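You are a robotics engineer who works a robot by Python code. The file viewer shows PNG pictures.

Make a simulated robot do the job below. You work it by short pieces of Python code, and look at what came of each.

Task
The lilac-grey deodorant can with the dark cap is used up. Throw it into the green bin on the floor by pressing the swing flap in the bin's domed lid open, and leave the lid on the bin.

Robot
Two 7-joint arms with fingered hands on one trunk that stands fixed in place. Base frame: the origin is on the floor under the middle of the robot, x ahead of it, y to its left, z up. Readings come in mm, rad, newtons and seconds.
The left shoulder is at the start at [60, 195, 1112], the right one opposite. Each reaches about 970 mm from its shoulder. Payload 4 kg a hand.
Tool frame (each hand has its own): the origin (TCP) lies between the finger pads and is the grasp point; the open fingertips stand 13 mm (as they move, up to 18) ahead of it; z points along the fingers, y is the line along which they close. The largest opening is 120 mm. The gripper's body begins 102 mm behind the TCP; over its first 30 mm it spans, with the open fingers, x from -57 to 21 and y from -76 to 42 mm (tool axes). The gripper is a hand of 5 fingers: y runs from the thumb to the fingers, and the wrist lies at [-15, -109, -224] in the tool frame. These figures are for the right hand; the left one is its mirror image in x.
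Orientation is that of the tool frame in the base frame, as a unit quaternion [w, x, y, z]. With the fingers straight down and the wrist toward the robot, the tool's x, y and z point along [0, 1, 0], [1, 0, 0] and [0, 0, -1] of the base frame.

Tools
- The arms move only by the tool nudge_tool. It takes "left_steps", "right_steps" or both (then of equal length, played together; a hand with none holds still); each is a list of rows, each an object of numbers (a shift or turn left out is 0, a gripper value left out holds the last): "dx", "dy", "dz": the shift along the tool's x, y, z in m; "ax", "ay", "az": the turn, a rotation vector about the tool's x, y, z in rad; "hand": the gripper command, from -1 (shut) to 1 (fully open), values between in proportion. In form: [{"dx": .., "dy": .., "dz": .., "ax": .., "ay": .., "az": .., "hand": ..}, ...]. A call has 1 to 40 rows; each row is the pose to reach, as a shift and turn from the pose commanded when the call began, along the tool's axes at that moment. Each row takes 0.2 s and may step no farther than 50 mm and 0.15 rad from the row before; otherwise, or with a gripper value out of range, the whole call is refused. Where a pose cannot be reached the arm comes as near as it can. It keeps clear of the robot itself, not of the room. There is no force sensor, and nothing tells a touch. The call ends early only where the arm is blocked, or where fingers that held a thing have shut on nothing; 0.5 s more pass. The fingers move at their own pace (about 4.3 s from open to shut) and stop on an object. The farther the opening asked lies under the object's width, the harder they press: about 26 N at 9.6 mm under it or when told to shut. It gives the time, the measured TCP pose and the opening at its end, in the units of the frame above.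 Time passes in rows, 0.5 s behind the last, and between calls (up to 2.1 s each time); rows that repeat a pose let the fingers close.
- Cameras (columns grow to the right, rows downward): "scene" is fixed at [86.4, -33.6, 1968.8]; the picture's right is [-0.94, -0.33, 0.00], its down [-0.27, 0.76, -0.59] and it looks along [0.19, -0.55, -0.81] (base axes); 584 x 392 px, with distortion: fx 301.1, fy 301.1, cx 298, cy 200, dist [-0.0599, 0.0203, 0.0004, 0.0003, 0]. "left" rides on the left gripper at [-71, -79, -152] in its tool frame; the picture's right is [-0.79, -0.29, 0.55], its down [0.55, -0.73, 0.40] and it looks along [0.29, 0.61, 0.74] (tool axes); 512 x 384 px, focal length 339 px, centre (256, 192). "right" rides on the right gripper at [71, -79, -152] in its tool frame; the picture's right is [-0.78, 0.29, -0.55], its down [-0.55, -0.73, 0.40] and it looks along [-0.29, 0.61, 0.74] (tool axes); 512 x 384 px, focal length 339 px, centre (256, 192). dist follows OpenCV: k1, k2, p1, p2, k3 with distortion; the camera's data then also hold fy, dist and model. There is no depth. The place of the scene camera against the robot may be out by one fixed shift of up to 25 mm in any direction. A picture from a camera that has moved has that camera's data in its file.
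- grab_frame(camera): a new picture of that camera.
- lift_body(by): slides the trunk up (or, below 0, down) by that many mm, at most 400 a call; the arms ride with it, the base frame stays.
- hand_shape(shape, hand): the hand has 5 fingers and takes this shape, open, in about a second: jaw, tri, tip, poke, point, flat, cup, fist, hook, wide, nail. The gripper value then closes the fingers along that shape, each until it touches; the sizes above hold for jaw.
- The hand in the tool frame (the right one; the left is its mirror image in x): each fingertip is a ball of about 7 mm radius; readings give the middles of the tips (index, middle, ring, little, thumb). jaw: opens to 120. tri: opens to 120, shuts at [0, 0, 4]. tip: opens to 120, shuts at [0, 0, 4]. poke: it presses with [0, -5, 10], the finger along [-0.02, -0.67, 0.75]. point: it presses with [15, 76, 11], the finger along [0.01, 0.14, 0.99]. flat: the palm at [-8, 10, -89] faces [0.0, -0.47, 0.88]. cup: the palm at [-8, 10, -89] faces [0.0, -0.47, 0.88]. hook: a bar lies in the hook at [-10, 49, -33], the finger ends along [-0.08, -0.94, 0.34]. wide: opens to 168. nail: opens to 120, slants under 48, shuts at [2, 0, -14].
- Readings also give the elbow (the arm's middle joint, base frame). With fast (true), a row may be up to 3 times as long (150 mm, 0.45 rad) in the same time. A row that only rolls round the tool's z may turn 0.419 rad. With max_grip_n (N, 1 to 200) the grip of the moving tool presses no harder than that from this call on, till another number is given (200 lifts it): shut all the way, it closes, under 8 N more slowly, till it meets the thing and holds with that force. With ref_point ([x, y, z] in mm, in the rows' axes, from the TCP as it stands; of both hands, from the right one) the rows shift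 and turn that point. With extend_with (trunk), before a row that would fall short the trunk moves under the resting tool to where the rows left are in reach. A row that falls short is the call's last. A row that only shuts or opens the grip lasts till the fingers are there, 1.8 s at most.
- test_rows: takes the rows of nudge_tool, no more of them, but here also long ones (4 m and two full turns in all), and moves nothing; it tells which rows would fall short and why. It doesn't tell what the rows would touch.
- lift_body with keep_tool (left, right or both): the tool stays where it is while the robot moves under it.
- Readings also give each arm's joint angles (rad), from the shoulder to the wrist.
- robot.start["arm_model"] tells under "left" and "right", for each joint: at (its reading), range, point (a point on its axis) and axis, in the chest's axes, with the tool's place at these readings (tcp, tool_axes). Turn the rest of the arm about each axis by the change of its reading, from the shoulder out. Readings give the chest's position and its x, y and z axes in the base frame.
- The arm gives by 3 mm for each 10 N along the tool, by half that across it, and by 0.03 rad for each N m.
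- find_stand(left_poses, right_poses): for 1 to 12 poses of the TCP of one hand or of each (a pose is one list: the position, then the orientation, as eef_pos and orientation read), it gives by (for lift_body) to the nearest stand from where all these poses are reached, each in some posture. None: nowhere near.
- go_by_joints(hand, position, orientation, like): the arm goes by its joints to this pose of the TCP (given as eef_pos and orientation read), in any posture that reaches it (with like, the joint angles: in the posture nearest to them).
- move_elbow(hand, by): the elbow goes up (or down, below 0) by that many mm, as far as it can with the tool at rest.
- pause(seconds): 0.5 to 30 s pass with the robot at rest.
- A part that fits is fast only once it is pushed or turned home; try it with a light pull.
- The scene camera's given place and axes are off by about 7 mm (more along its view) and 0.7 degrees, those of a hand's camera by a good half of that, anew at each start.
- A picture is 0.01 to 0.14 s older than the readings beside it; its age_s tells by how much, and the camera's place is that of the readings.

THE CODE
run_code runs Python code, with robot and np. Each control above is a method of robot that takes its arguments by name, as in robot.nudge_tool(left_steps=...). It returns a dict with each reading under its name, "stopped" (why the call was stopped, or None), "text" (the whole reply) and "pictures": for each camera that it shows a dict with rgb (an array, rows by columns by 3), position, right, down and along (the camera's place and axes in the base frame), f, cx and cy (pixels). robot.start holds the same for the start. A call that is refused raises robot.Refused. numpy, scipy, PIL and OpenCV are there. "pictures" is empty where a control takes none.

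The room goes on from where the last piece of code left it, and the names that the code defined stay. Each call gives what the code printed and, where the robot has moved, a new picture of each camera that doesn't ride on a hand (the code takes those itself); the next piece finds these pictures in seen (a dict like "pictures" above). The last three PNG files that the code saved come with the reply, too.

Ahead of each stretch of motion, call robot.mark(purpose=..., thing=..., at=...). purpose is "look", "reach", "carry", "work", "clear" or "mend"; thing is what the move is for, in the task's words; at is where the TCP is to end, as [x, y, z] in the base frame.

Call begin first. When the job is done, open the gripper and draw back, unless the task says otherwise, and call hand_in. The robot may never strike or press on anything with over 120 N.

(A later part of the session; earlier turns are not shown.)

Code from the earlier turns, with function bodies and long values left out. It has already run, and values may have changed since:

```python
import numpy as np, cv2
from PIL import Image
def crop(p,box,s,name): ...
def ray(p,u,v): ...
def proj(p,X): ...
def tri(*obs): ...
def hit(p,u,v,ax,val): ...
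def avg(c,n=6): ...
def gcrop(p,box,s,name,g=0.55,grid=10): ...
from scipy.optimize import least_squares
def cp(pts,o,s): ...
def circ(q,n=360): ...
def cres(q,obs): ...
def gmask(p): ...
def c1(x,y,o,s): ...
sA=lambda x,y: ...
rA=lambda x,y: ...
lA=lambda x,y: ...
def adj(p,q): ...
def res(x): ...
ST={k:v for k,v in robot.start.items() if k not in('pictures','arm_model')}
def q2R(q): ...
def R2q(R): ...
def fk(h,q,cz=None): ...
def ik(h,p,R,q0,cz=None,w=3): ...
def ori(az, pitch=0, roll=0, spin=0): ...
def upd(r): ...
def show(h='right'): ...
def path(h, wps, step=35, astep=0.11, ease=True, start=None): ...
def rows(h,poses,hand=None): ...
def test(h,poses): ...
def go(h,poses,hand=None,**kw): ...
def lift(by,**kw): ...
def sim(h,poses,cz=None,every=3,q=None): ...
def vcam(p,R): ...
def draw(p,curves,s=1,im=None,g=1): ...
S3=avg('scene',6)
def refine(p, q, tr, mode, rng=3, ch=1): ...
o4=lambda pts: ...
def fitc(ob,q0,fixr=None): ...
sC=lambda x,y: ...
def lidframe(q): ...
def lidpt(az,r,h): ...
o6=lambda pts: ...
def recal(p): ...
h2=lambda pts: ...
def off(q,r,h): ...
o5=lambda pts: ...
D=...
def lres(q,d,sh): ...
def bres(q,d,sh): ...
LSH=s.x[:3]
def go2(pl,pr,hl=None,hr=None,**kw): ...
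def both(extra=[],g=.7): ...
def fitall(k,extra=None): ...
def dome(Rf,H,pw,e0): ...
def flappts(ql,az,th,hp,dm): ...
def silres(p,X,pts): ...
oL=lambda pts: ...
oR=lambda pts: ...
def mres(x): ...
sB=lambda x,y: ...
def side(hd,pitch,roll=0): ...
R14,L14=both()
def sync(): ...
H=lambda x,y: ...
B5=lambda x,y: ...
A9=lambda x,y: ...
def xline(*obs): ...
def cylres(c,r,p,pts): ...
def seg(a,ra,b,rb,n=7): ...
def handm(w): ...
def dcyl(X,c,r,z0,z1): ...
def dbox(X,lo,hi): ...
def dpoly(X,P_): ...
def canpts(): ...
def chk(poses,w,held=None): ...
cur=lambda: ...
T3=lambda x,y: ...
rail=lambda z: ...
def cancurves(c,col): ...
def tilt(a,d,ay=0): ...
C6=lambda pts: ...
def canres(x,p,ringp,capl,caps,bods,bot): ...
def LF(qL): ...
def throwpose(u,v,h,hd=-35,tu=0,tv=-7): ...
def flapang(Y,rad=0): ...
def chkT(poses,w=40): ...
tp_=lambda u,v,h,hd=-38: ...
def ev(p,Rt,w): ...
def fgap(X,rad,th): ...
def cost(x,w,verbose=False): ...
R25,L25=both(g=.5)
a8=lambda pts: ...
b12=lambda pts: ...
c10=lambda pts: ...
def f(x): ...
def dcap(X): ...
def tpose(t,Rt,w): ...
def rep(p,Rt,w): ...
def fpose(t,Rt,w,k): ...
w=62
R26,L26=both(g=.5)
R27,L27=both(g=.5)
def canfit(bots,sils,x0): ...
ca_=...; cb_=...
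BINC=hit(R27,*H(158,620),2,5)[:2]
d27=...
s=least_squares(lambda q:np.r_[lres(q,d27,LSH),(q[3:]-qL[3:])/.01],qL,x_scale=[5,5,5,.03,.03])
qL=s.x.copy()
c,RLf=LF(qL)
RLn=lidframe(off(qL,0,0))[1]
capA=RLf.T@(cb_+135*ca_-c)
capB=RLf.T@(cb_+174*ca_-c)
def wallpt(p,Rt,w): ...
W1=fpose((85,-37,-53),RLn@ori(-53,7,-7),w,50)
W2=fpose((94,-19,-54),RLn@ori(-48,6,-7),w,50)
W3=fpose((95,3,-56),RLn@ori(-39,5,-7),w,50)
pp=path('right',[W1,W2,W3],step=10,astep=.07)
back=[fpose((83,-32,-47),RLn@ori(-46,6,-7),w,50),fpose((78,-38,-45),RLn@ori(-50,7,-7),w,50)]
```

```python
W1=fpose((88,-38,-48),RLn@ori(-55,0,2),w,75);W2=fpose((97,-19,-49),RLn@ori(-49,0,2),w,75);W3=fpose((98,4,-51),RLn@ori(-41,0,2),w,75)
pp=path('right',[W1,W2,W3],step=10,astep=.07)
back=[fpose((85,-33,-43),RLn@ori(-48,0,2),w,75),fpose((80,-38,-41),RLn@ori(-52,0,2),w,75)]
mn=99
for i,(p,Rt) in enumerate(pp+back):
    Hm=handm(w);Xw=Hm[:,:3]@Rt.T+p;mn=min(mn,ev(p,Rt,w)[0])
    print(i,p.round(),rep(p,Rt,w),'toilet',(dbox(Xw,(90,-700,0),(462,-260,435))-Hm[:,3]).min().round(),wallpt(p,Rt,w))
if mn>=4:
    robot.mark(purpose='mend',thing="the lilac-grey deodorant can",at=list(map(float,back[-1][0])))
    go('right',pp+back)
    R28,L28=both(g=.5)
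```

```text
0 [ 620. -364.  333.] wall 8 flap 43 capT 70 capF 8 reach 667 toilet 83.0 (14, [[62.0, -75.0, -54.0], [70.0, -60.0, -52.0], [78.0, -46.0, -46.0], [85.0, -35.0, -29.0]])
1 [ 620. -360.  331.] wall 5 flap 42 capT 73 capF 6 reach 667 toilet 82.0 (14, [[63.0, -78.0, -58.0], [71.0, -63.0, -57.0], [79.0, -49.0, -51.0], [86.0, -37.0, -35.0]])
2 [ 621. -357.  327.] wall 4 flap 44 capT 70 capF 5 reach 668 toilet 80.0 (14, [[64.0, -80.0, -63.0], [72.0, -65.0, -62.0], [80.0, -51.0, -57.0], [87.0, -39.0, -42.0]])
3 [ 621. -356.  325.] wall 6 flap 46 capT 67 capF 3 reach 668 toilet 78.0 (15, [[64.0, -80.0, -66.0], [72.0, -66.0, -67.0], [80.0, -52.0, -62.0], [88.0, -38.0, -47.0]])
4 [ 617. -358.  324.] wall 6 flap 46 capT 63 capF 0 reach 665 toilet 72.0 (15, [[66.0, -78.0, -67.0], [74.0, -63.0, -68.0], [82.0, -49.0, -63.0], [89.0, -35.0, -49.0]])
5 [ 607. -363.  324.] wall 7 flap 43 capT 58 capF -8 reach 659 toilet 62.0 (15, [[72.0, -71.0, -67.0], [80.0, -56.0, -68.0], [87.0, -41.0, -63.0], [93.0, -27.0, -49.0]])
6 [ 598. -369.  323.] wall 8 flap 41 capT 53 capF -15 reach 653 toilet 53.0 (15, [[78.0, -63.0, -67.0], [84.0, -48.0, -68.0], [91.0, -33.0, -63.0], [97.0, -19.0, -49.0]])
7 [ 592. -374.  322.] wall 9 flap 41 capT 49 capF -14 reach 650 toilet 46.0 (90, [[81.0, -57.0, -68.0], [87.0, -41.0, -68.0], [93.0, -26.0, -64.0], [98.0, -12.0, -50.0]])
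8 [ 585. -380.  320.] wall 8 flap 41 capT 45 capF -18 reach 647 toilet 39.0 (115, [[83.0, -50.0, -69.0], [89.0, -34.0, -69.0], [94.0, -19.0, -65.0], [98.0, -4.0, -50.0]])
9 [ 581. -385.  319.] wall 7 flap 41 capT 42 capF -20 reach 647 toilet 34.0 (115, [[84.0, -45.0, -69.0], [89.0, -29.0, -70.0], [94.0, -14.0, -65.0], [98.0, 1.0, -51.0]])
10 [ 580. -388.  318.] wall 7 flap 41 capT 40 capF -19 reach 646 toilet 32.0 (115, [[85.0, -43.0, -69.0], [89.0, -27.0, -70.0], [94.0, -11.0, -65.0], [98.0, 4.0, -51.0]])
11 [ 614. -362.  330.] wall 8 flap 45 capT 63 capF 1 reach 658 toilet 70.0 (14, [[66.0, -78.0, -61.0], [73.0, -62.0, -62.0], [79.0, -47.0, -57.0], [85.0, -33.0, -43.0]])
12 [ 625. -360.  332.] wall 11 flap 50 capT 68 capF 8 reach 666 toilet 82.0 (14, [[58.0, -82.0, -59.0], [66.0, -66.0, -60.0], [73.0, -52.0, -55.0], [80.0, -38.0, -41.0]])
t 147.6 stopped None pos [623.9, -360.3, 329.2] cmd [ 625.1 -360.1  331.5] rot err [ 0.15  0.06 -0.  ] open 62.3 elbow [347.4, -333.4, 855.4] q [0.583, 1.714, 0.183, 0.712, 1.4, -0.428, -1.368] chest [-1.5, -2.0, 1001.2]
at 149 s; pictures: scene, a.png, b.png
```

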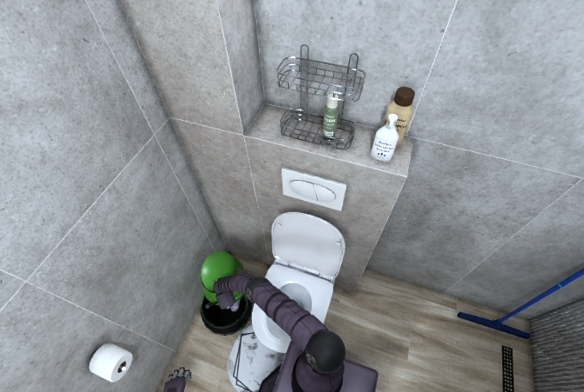

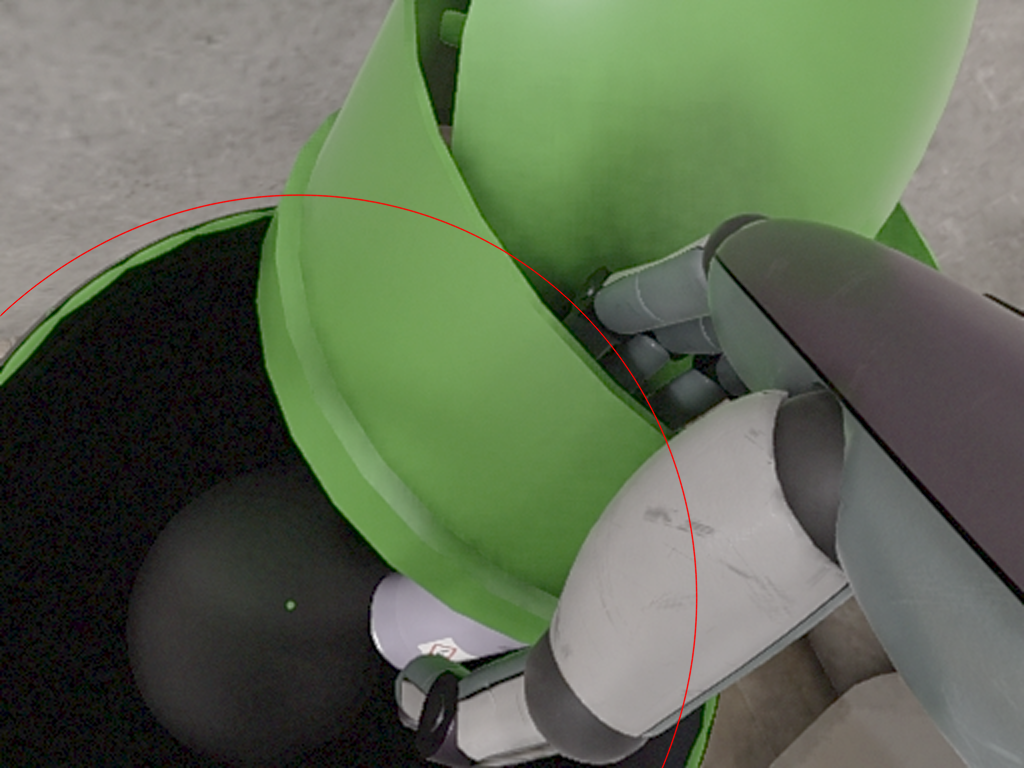

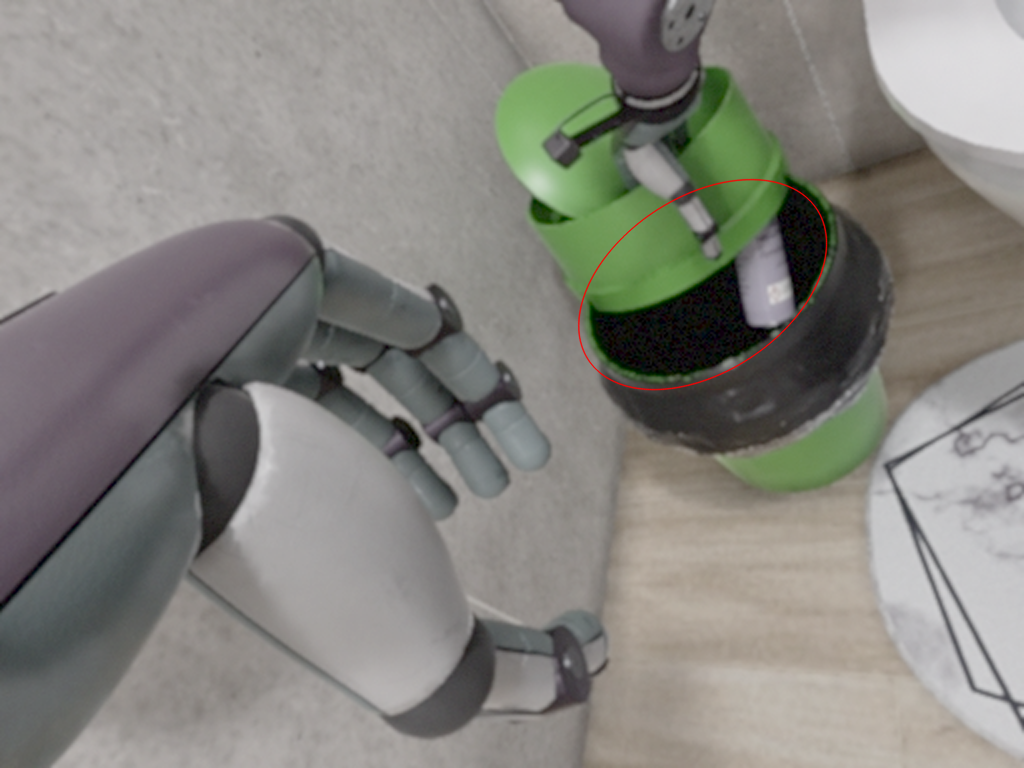

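```python
sync()
D['28']=(R28,h2([(414,10),(416,60),(432,115),(460,175),(500,245),(565,325),(625,390),(665,427)]),h2([(270,222),(257,280),(261,345),(280,415),(312,478),(360,540),(420,590),(490,630)]),h2([(8,373),(70,307),(150,250),(250,217),(703,745),(712,705)]),h2([(290.5,605.5)]))
ql,qb=fitall('28',(L28,h2([(600,311),(630,312),(680,295),(730,262),(770,222)]),h2([(592,335),(612,368),(660,380),(720,368),(800,308),(831,245),(812,195)])))
print('offset az',np.degrees(np.arctan2(*(ql[:2]-qb[:2])[::-1])))
cb_,ca_=canfit([(R28,h2([(371,605),(374,640),(392,665),(383,580)])),(L28,h2([(755,326),(772,327)]))],[(R28,h2([(475,656),(510,651)])),(L28,h2([(736,268),(744,312),(779,228),(792,290)]))],[594,-380,169,0,-.3])
BINC=hit(R28,*H(290.5,605.5),2,5)[:2];print(BINC,'lean',np.degrees(np.arccos(ca_[2])),tri((R28,*H(443,653)),(L28,*H(773,295))))
for h in (0,115,174):
    X=cb_+h*ca_;print(h,X.round(),'r in bin',(np.linalg.norm(X[:2]-BINC)).round())
gcrop(L28,(240,20,450,250),5,'a.png',g=.5,grid=20);
```

```text
28 lid [ 693.564 -484.811  369.679    0.074   -0.131] 0.89 bin [ 636.264 -355.799  288.228    0.007    0.001] 1.08 base [ 634.2 -356.1    4.2]
   lid in bin [  49.3 -114.5  -29. ] [ 0.066 -0.131  0.989] cross [[123.7, -2.2, -19.2], [-83.0, -90.1, -17.0]]
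offset az -66.05198788996675
[ 606.174 -377.329  169.529   -0.139   -0.442] [-1.  -0.4  0.9 -1.2 -0.3  0.8 -0.5 -0.5  1.3  3.4  1.   1.8]
[ 635.5 -355.8] lean 24.86182428122317 (array([ 590.1, -372.6,  209.2]), [1.9, 1.9])
0 [ 606. -377.  170.] r in bin 36.0
115 [ 592. -423.  274.] r in bin 81.0
174 [ 584. -447.  327.] r in bin 105.0
at 149 s; pictures: a.png
```

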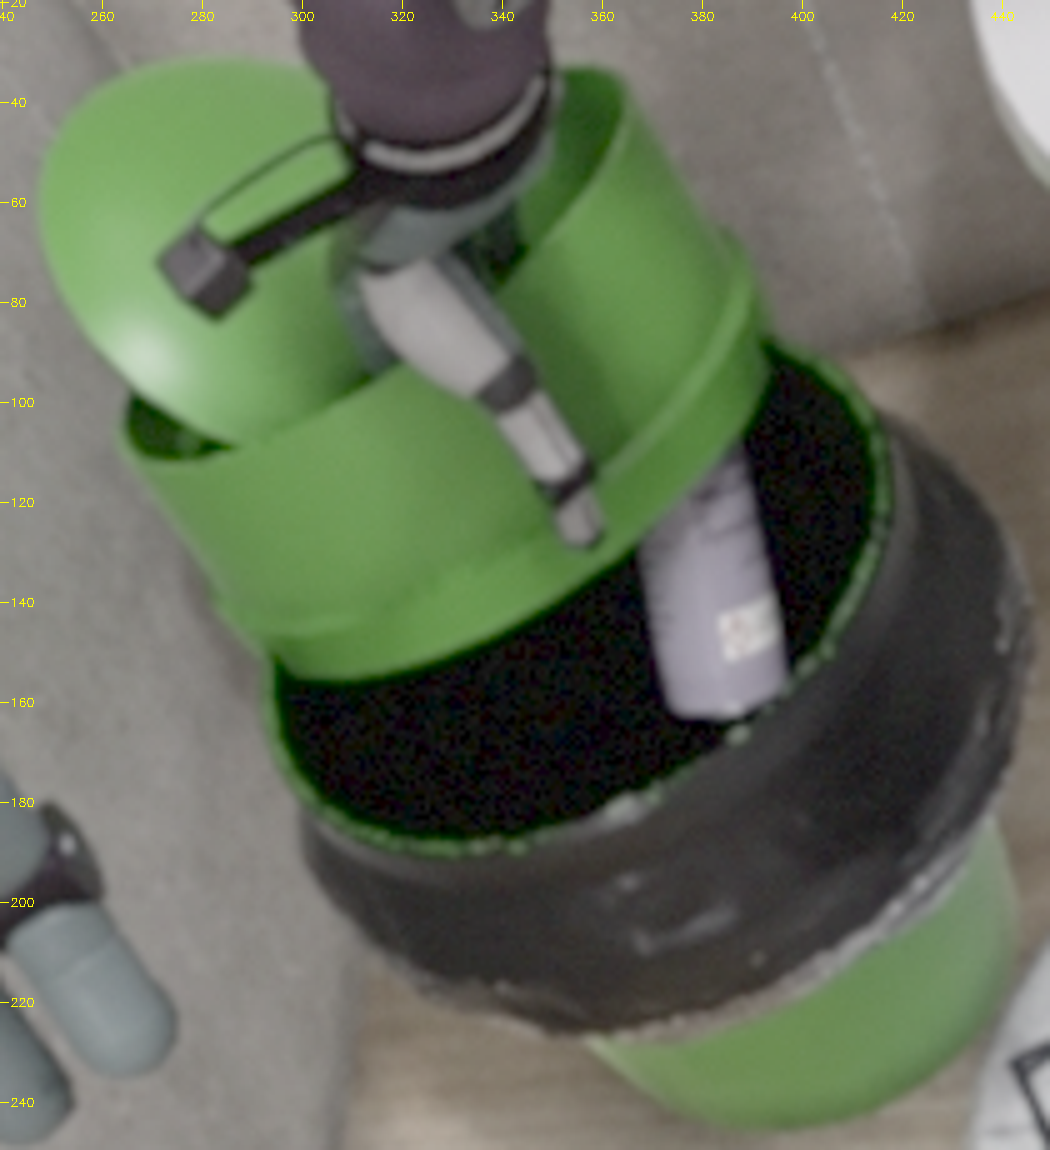

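```python
qL=ql.copy();AZ=154.6+12;c,RLf=LF(qL);RLn=lidframe(off(qL,0,0))[1]
pin=tri((R28,*H(444,27)),(L28,*c1(188,442,(240,20),5)));print('pin',pin,RLf.T@(pin[0]-c))
l5=lambda pts:cp(pts,(240,20),5)
bots=[(R28,h2([(371,605),(374,640),(392,665),(383,580)])),(L28,l5([(680,717),(720,719)]))];sils=[(R28,h2([(475,656),(510,651)])),(L28,l5([(640,570),(652,640),(661,690),(748,470),(768,560),(785,640)]))]
rimc=circ(np.r_[BINC,288,114],721)
def f(x,wt):
    b=x[:3];a=np.array([x[3],x[4],1]);a/=np.linalg.norm(a);out=[]
    for p,pts in bots:
        for uv in pts:
            o,d=ray(p,*uv);t=(b-o)@a/(d@a);out.append(np.linalg.norm(o+t*d-b)-22.3)
    for p,pts in sils:
        for uv in pts:
            o,d=ray(p,*uv);n=np.cross(a,d);n/=np.linalg.norm(n);out.append(abs(n@(b-o))-22.8)
    Y=RLf.T@(b+172*a-c);out.append(wt*(np.hypot(*Y[:2])+18.5-122));out.append(wt*(np.linalg.norm(np.cross(rimc-b,a),axis=1).min()-22.3))
    return out
for wt in (.01,.5):
    s=least_squares(f,[606,-377,169,-.1,-.44],x_scale=[5,5,5,.03,.03],args=(wt,));cb_=s.x[:3];ca_=np.array([*s.x[3:],1]);ca_/=np.linalg.norm(ca_)
    top=cb_+174*ca_;up=np.array([0,0,1.])-ca_[2]*ca_;up/=np.linalg.norm(up);edge=top+16*up
    print(s.x,np.round(s.fun[:-2],1),s.fun[-2:]/wt,'top',top.round(),(RLf.T@(top-c)).round(),'edge',edge.round(),(RLf.T@(edge-c)).round())
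capA=RLf.T@(cb_+135*ca_-c);capB=RLf.T@(top-c);E=RLf.T@(edge-c)
def rimcl(p,Rt,w):
    Hm=handm(w);Xw=Hm[:,:3]@Rt.T+p;return (np.hypot(np.linalg.norm(Xw[:,:2]-BINC,axis=1)-121,np.maximum(Xw[:,2]-284,0))-6-Hm[:,3]).min().round(),(dbox(Xw,(90,-700,0),(462,-260,435))-Hm[:,3]).min().round()
for w_ in (62,80):
 for hd in (-28,-38):
  for pt in (-12,-5,2):
    Rt=RLn@ori(hd,pt,0);P_=fpose((E[0]-3,E[1]-3,-73),Rt,w_,25);print(w_,hd,pt,rep(*P_,w_),rimcl(*P_,w_),wallpt(*P_,w_))
```

```text
pin (array([ 742.9, -384.5,  383.8]), [0.6, 0.6]) [ -23.797 -110.04     4.552]
[ 606.724 -376.706  169.736   -0.143   -0.471] [-1.6 -0.7  0.9 -1.9  1.6  0.3 -0.4 -0.4  0.8  2.2  3.1  0.5  1.6  2.3] [5.454 0.028] top [ 584. -450.  326.] [109.  -3. -56.] edge [ 589. -437.  333.] [109. -18. -50.]
[ 606.194 -376.373  169.584   -0.126   -0.491] [-1.6 -0.9  0.5 -1.6  1.6  0.3 -0.2  0.3  0.6  2.3  3.4  1.2  1.8  2.1] [ 2.594 -0.962] top [ 587. -453.  325.] [106.  -1. -56.] edge [ 590. -439.  332.] [107. -16. -51.]
62 -28 -12 wall 5 flap 40 capT 51 capF -19 reach 672 (np.float64(20.0), np.float64(60.0)) (75, [[99.0, -35.0, -73.0], [104.0, -19.0, -73.0], [107.0, -3.0, -68.0], [107.0, 12.0, -53.0]])
62 -28 -5 wall 2 flap 36 capT 52 capF -19 reach 654 (np.float64(20.0), np.float64(43.0)) (90, [[99.0, -35.0, -73.0], [104.0, -19.0, -73.0], [107.0, -3.0, -68.0], [110.0, 11.0, -53.0]])
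62 -28 2 wall -5 flap 32 capT 52 capF -19 reach 641 (np.float64(20.0), np.float64(23.0)) (89, [[99.0, -35.0, -73.0], [104.0, -19.0, -73.0], [108.0, -4.0, -68.0], [112.0, 11.0, -53.0]])
62 -38 -12 wall 0 flap 41 capT 52 capF -19 reach 672 (np.float64(20.0), np.float64(67.0)) (75, [[97.0, -34.0, -73.0], [104.0, -19.0, -73.0], [109.0, -4.0, -68.0], [113.0, 11.0, -53.0]])
62 -38 -5 wall -3 flap 37 capT 53 capF -19 reach 655 (np.float64(20.0), np.float64(49.0)) (89, [[97.0, -34.0, -73.0], [104.0, -19.0, -73.0], [110.0, -4.0, -68.0], [115.0, 10.0, -53.0]])
62 -38 2 wall -9 flap 34 capT 54 capF -19 reach 643 (np.float64(21.0), np.float64(30.0)) (89, [[97.0, -34.0, -73.0], [104.0, -19.0, -73.0], [111.0, -5.0, -68.0], [117.0, 9.0, -53.0]])
80 -28 -12 wall 4 flap 37 capT 60 capF -19 reach 663 (np.float64(20.0), np.float64(45.0)) (90, [[99.0, -35.0, -73.0], [104.0, -19.0, -73.0], [107.0, -3.0, -68.0], [107.0, 12.0, -53.0]])
80 -28 -5 wall -2 flap 34 capT 60 capF -19 reach 646 (np.float64(20.0), np.float64(39.0)) (89, [[99.0, -35.0, -73.0], [104.0, -19.0, -73.0], [107.0, -3.0, -68.0], [110.0, 11.0, -53.0]])
80 -28 2 wall -9 flap 32 capT 61 capF -19 reach 634 (np.float64(20.0), np.float64(19.0)) (89, [[99.0, -35.0, -73.0], [104.0, -19.0, -73.0], [108.0, -4.0, -68.0], [112.0, 11.0, -53.0]])
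80 -38 -12 wall 0 flap 39 capT 61 capF -19 reach 664 (np.float64(20.0), np.float64(55.0)) (89, [[97.0, -34.0, -73.0], [104.0, -19.0, -73.0], [109.0, -4.0, -68.0], [113.0, 11.0, -53.0]])
80 -38 -5 wall -7 flap 35 capT 61 capF -19 reach 647 (np.float64(20.0), np.float64(46.0)) (89, [[97.0, -34.0, -73.0], [104.0, -19.0, -73.0], [110.0, -4.0, -68.0], [115.0, 10.0, -53.0]])
80 -38 2 wall -10 flap 33 capT 62 capF -19 reach 636 (np.float64(21.0), np.float64(26.0)) (88, [[97.0, -34.0, -73.0], [104.0, -19.0, -73.0], [111.0, -5.0, -68.0], [117.0, 9.0, -53.0]])
at 149 s; pictures: none, as the robot has not moved
```

```python
Rd=RLn@ori(-28,-12,0)
pp=path('right',[fpose((80,-50,-30),RLn@ori(-42,-6,1),w,25),fpose((100,-22,-28),Rd,w,25),fpose((101,-19,-42),Rd,w,25)],step=12,astep=.09)
pp=pp[:-1]+path('right',[fpose((101,-14,-77),Rd,w,25)],step=5,start=pp[-2],ease=False)
mn=99
for i,(p,Rt) in enumerate(pp):
    mn=min(mn,ev(p,Rt,w)[0]);print(i,p.round(),rep(p,Rt,w),rimcl(p,Rt,w))
if mn>=4:
    robot.mark(purpose='mend',thing="the lilac-grey deodorant can",at=list(map(float,pp[-1][0])))
    go('right',pp);print(ST['right_fingertips'])
    qr=np.r_[BINC,288,123];R29,L29=both(g=.5)
```

```text
0 [ 623. -362.  334.] wall 12 flap 49 capT 84 capF 18 reach 665 (np.float64(63.0), np.float64(84.0))
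1 [ 621. -365.  343.] wall 14 flap 45 capT 87 capF 20 reach 660 (np.float64(67.0), np.float64(90.0))
2 [ 617. -370.  355.] wall 14 flap 41 capT 87 capF 24 reach 654 (np.float64(72.0), np.float64(98.0))
3 [ 612. -376.  363.] wall 14 flap 37 capT 85 capF 27 reach 650 (np.float64(74.0), np.float64(104.0))
4 [ 606. -382.  368.] wall 15 flap 34 capT 81 capF 25 reach 649 (np.float64(74.0), np.float64(104.0))
5 [ 599. -390.  370.] wall 14 flap 32 capT 75 capF 21 reach 649 (np.float64(70.0), np.float64(95.0))
6 [ 588. -401.  372.] wall 11 flap 29 capT 69 capF 19 reach 648 (np.float64(66.0), np.float64(84.0))
7 [ 579. -409.  372.] wall 7 flap 26 capT 67 capF 16 reach 649 (np.float64(63.0), np.float64(73.0))
8 [ 573. -413.  372.] wall 6 flap 25 capT 67 capF 14 reach 651 (np.float64(62.0), np.float64(67.0))
9 [ 571. -413.  364.] wall 5 flap 29 capT 63 capF 5 reach 655 (np.float64(53.0), np.float64(66.0))
10 [ 571. -413.  360.] wall 5 flap 31 capT 60 capF 1 reach 657 (np.float64(49.0), np.float64(65.0))
11 [ 571. -413.  355.] wall 6 flap 33 capT 58 capF -3 reach 660 (np.float64(44.0), np.float64(65.0))
12 [ 570. -413.  351.] wall 6 flap 35 capT 56 capF -7 reach 662 (np.float64(40.0), np.float64(64.0))
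13 [ 570. -413.  346.] wall 6 flap 37 capT 55 capF -9 reach 665 (np.float64(35.0), np.float64(64.0))
14 [ 569. -414.  342.] wall 6 flap 38 capT 53 capF -11 reach 667 (np.float64(31.0), np.float64(63.0))
15 [ 569. -414.  337.] wall 6 flap 40 capT 52 capF -13 reach 670 (np.float64(27.0), np.float64(63.0))
16 [ 568. -414.  333.] wall 6 flap 41 capT 50 capF -16 reach 672 (np.float64(22.0), np.float64(62.0))
17 [ 568. -414.  328.] wall 4 flap 42 capT 48 capF -18 reach 675 (np.float64(18.0), np.float64(62.0))
18 [ 567. -414.  324.] wall 0 flap 43 capT 45 capF -20 reach 677 (np.float64(14.0), np.float64(60.0))
at 149 s; pictures: none, as the robot has not moved
```

```python
pp[-1]=(pp[-2][0]+(pp[-1][0]-pp[-2][0])*.4,Rd)
robot.mark(purpose='mend',thing="the lilac-grey deodorant can",at=list(map(float,pp[-1][0])))
go('right',pp);print(ST['right_fingertips'])
qr=np.r_[BINC,288,123];R29,L29=both(g=.5)
```

```text
t 154.0 stopped None pos [568.5, -414.8, 327.1] cmd [ 567.6 -413.7  326.2] rot err [ 0.12 -0.11 -0.17] open 62.5 elbow [275.0, -409.8, 820.2] q [0.948, 1.754, 0.581, 0.641, 1.874, -0.436, -2.796] chest [-1.6, -2.3, 1001.2]
[[5.8, 37.8, 3.4], [-12.1, 37.8, 4.6], [-27.0, 39.3, 0.7], [-43.7, 40.2, -14.5], [0.0, -39.1, 3.6]]
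at 155 s; pictures: scene, a.png, b.png
```

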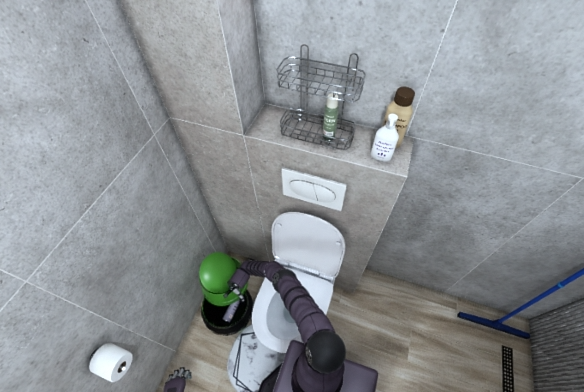

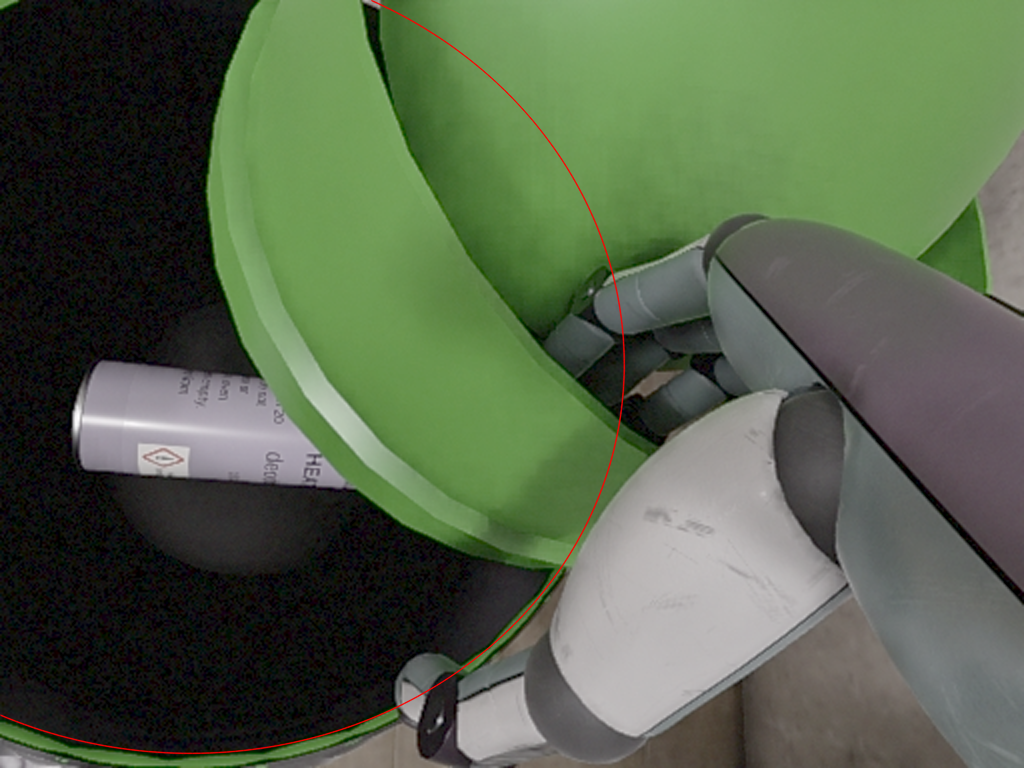

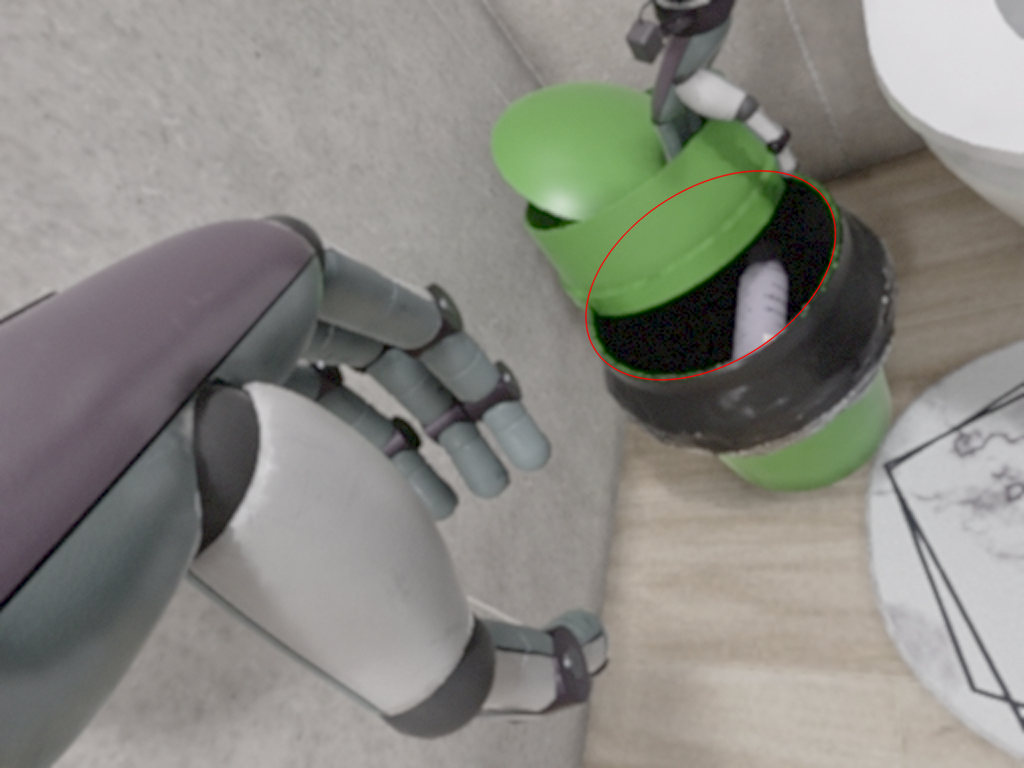

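```python
sync()
robot.mark(purpose='clear',thing="the green bin",at=[540,-400,680])
pp=path('right',[fpose((94,-17,-35),Rd,w,25),fpose((93,-20,50),RLn@ori(-28,-8,0),w,25),((540,-400,680),ori(-22,0))],step=22)
go('right',pp,hand=[None]*10+[1]*(len(pp)-10));sync()
R30,L30=both(g=.6)
```

```text
t 160.4 stopped None pos [537.9, -400.7, 678.4] cmd [ 540. -400.  680.] rot err [-0.38 -0.26  0.49] open 115.9 elbow [237.9, -440.0, 1187.5] q [0.843, 0.658, 0.497, 1.918, 1.026, -0.473, -1.471] chest [-1.5, -2.8, 1003.5]
at 162 s; pictures: scene, a.png, b.png
```

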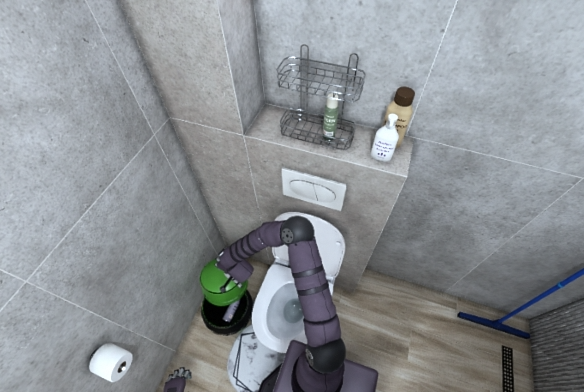

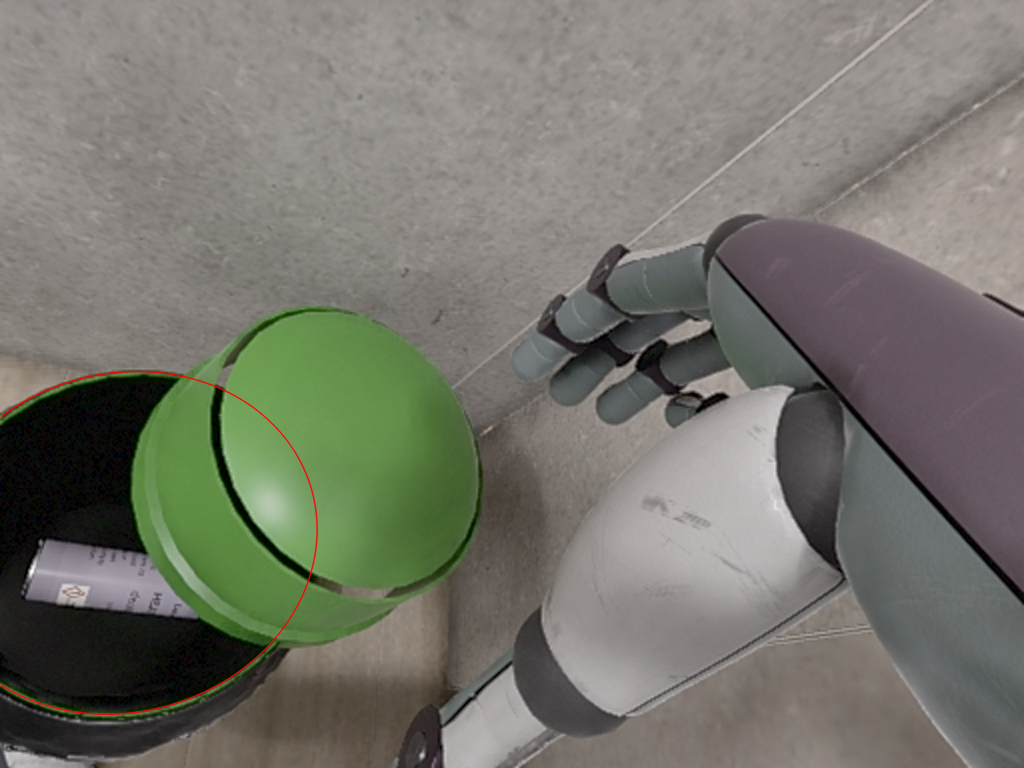

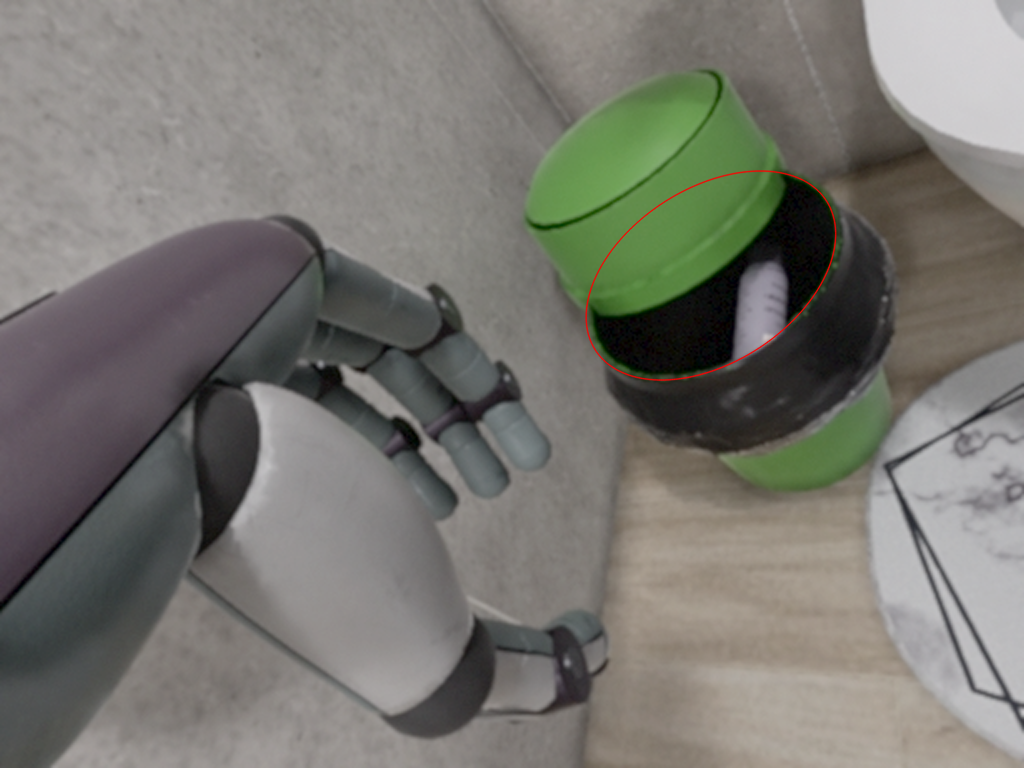

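```python
g30=h2([(300,311),(250,335),(222,385),(217,450),(240,510),(290,565),(350,591),(420,585),(465,548),(479,495)])
qe,e=fitc([(R30,g30),(L30,h2([(531,222),(560,225),(605,208),(660,168),(703,122),(720,90)]))],[694,-485,368,116,.07,-.13],115.6);print('lid',qe,e)
qb2,e=fitc([(R30,h2([(40,395),(130,373),(20,699),(100,717),(190,706),(255,668)])),(L30,h2([(593,335),(612,367),(660,380),(800,309),(835,245),(812,190)]))],[635,-356,288,123],123);print('bin',qb2,e)
print('bin shift',np.linalg.norm(qb2[:2]-[656.5,-340.5]),'lid shift',np.linalg.norm(qe[:2]-[692,-479]),'turn',np.degrees(np.arctan2(*(qe[:2]-qb2[:2])[::-1]))+75.6,'offset',np.linalg.norm(qe[:2]-qb2[:2]))
b,a=canfit([(R30,h2([(26,580),(33,555),(25,595)])),(R29,h2([(76,420),(85,380),(78,460)]))],[(R30,h2([(60,542),(130,551),(60,605),(180,617)])),(R29,h2([(120,362),(250,377),(120,474),(330,488)])),(L30,h2([(739,290),(734,350),(788,285),(787,315)]))],[630,-290,184,-1,-4])
print('can',b.round(),(b+174*a).round())
Se=avg('scene',2)
ims=[gcrop(p,(260,30,430,180),4,None,g=1,grid=0) for p in (S3,Se)]
Image.fromarray(np.hstack(ims)).save('a.png')
```

```text
lid [ 699.929 -484.162  365.826  115.604    0.075   -0.145] 0.69
bin [ 633.757 -356.553  288.263  123.004] 1.3
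bin shift 27.837935564083956 lid shift 9.460903867913892 turn 13.009024727066112 offset 143.74595996018675
[ 616.959 -291.943  185.137   -0.755   -9.836] [-6.2  4.  -2.4  0.6  1.4  1.1  1.3  2.8  0.2 -2.2 -1.  -0.1  2.  -0.6 -1.1 -0.8  4.2  4.4]
can [ 617. -292.  185.] [ 604. -465.  203.]
at 164 s; pictures: a.png
```

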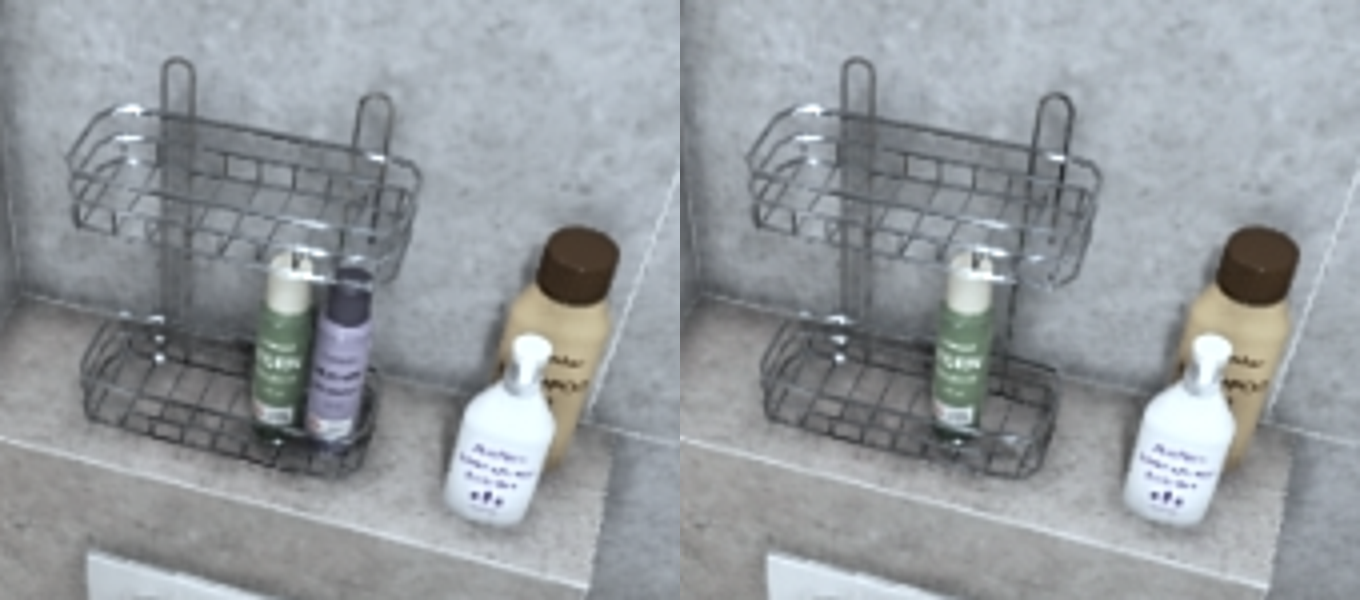

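Request:
hand_in()

```text
Handed in.
```

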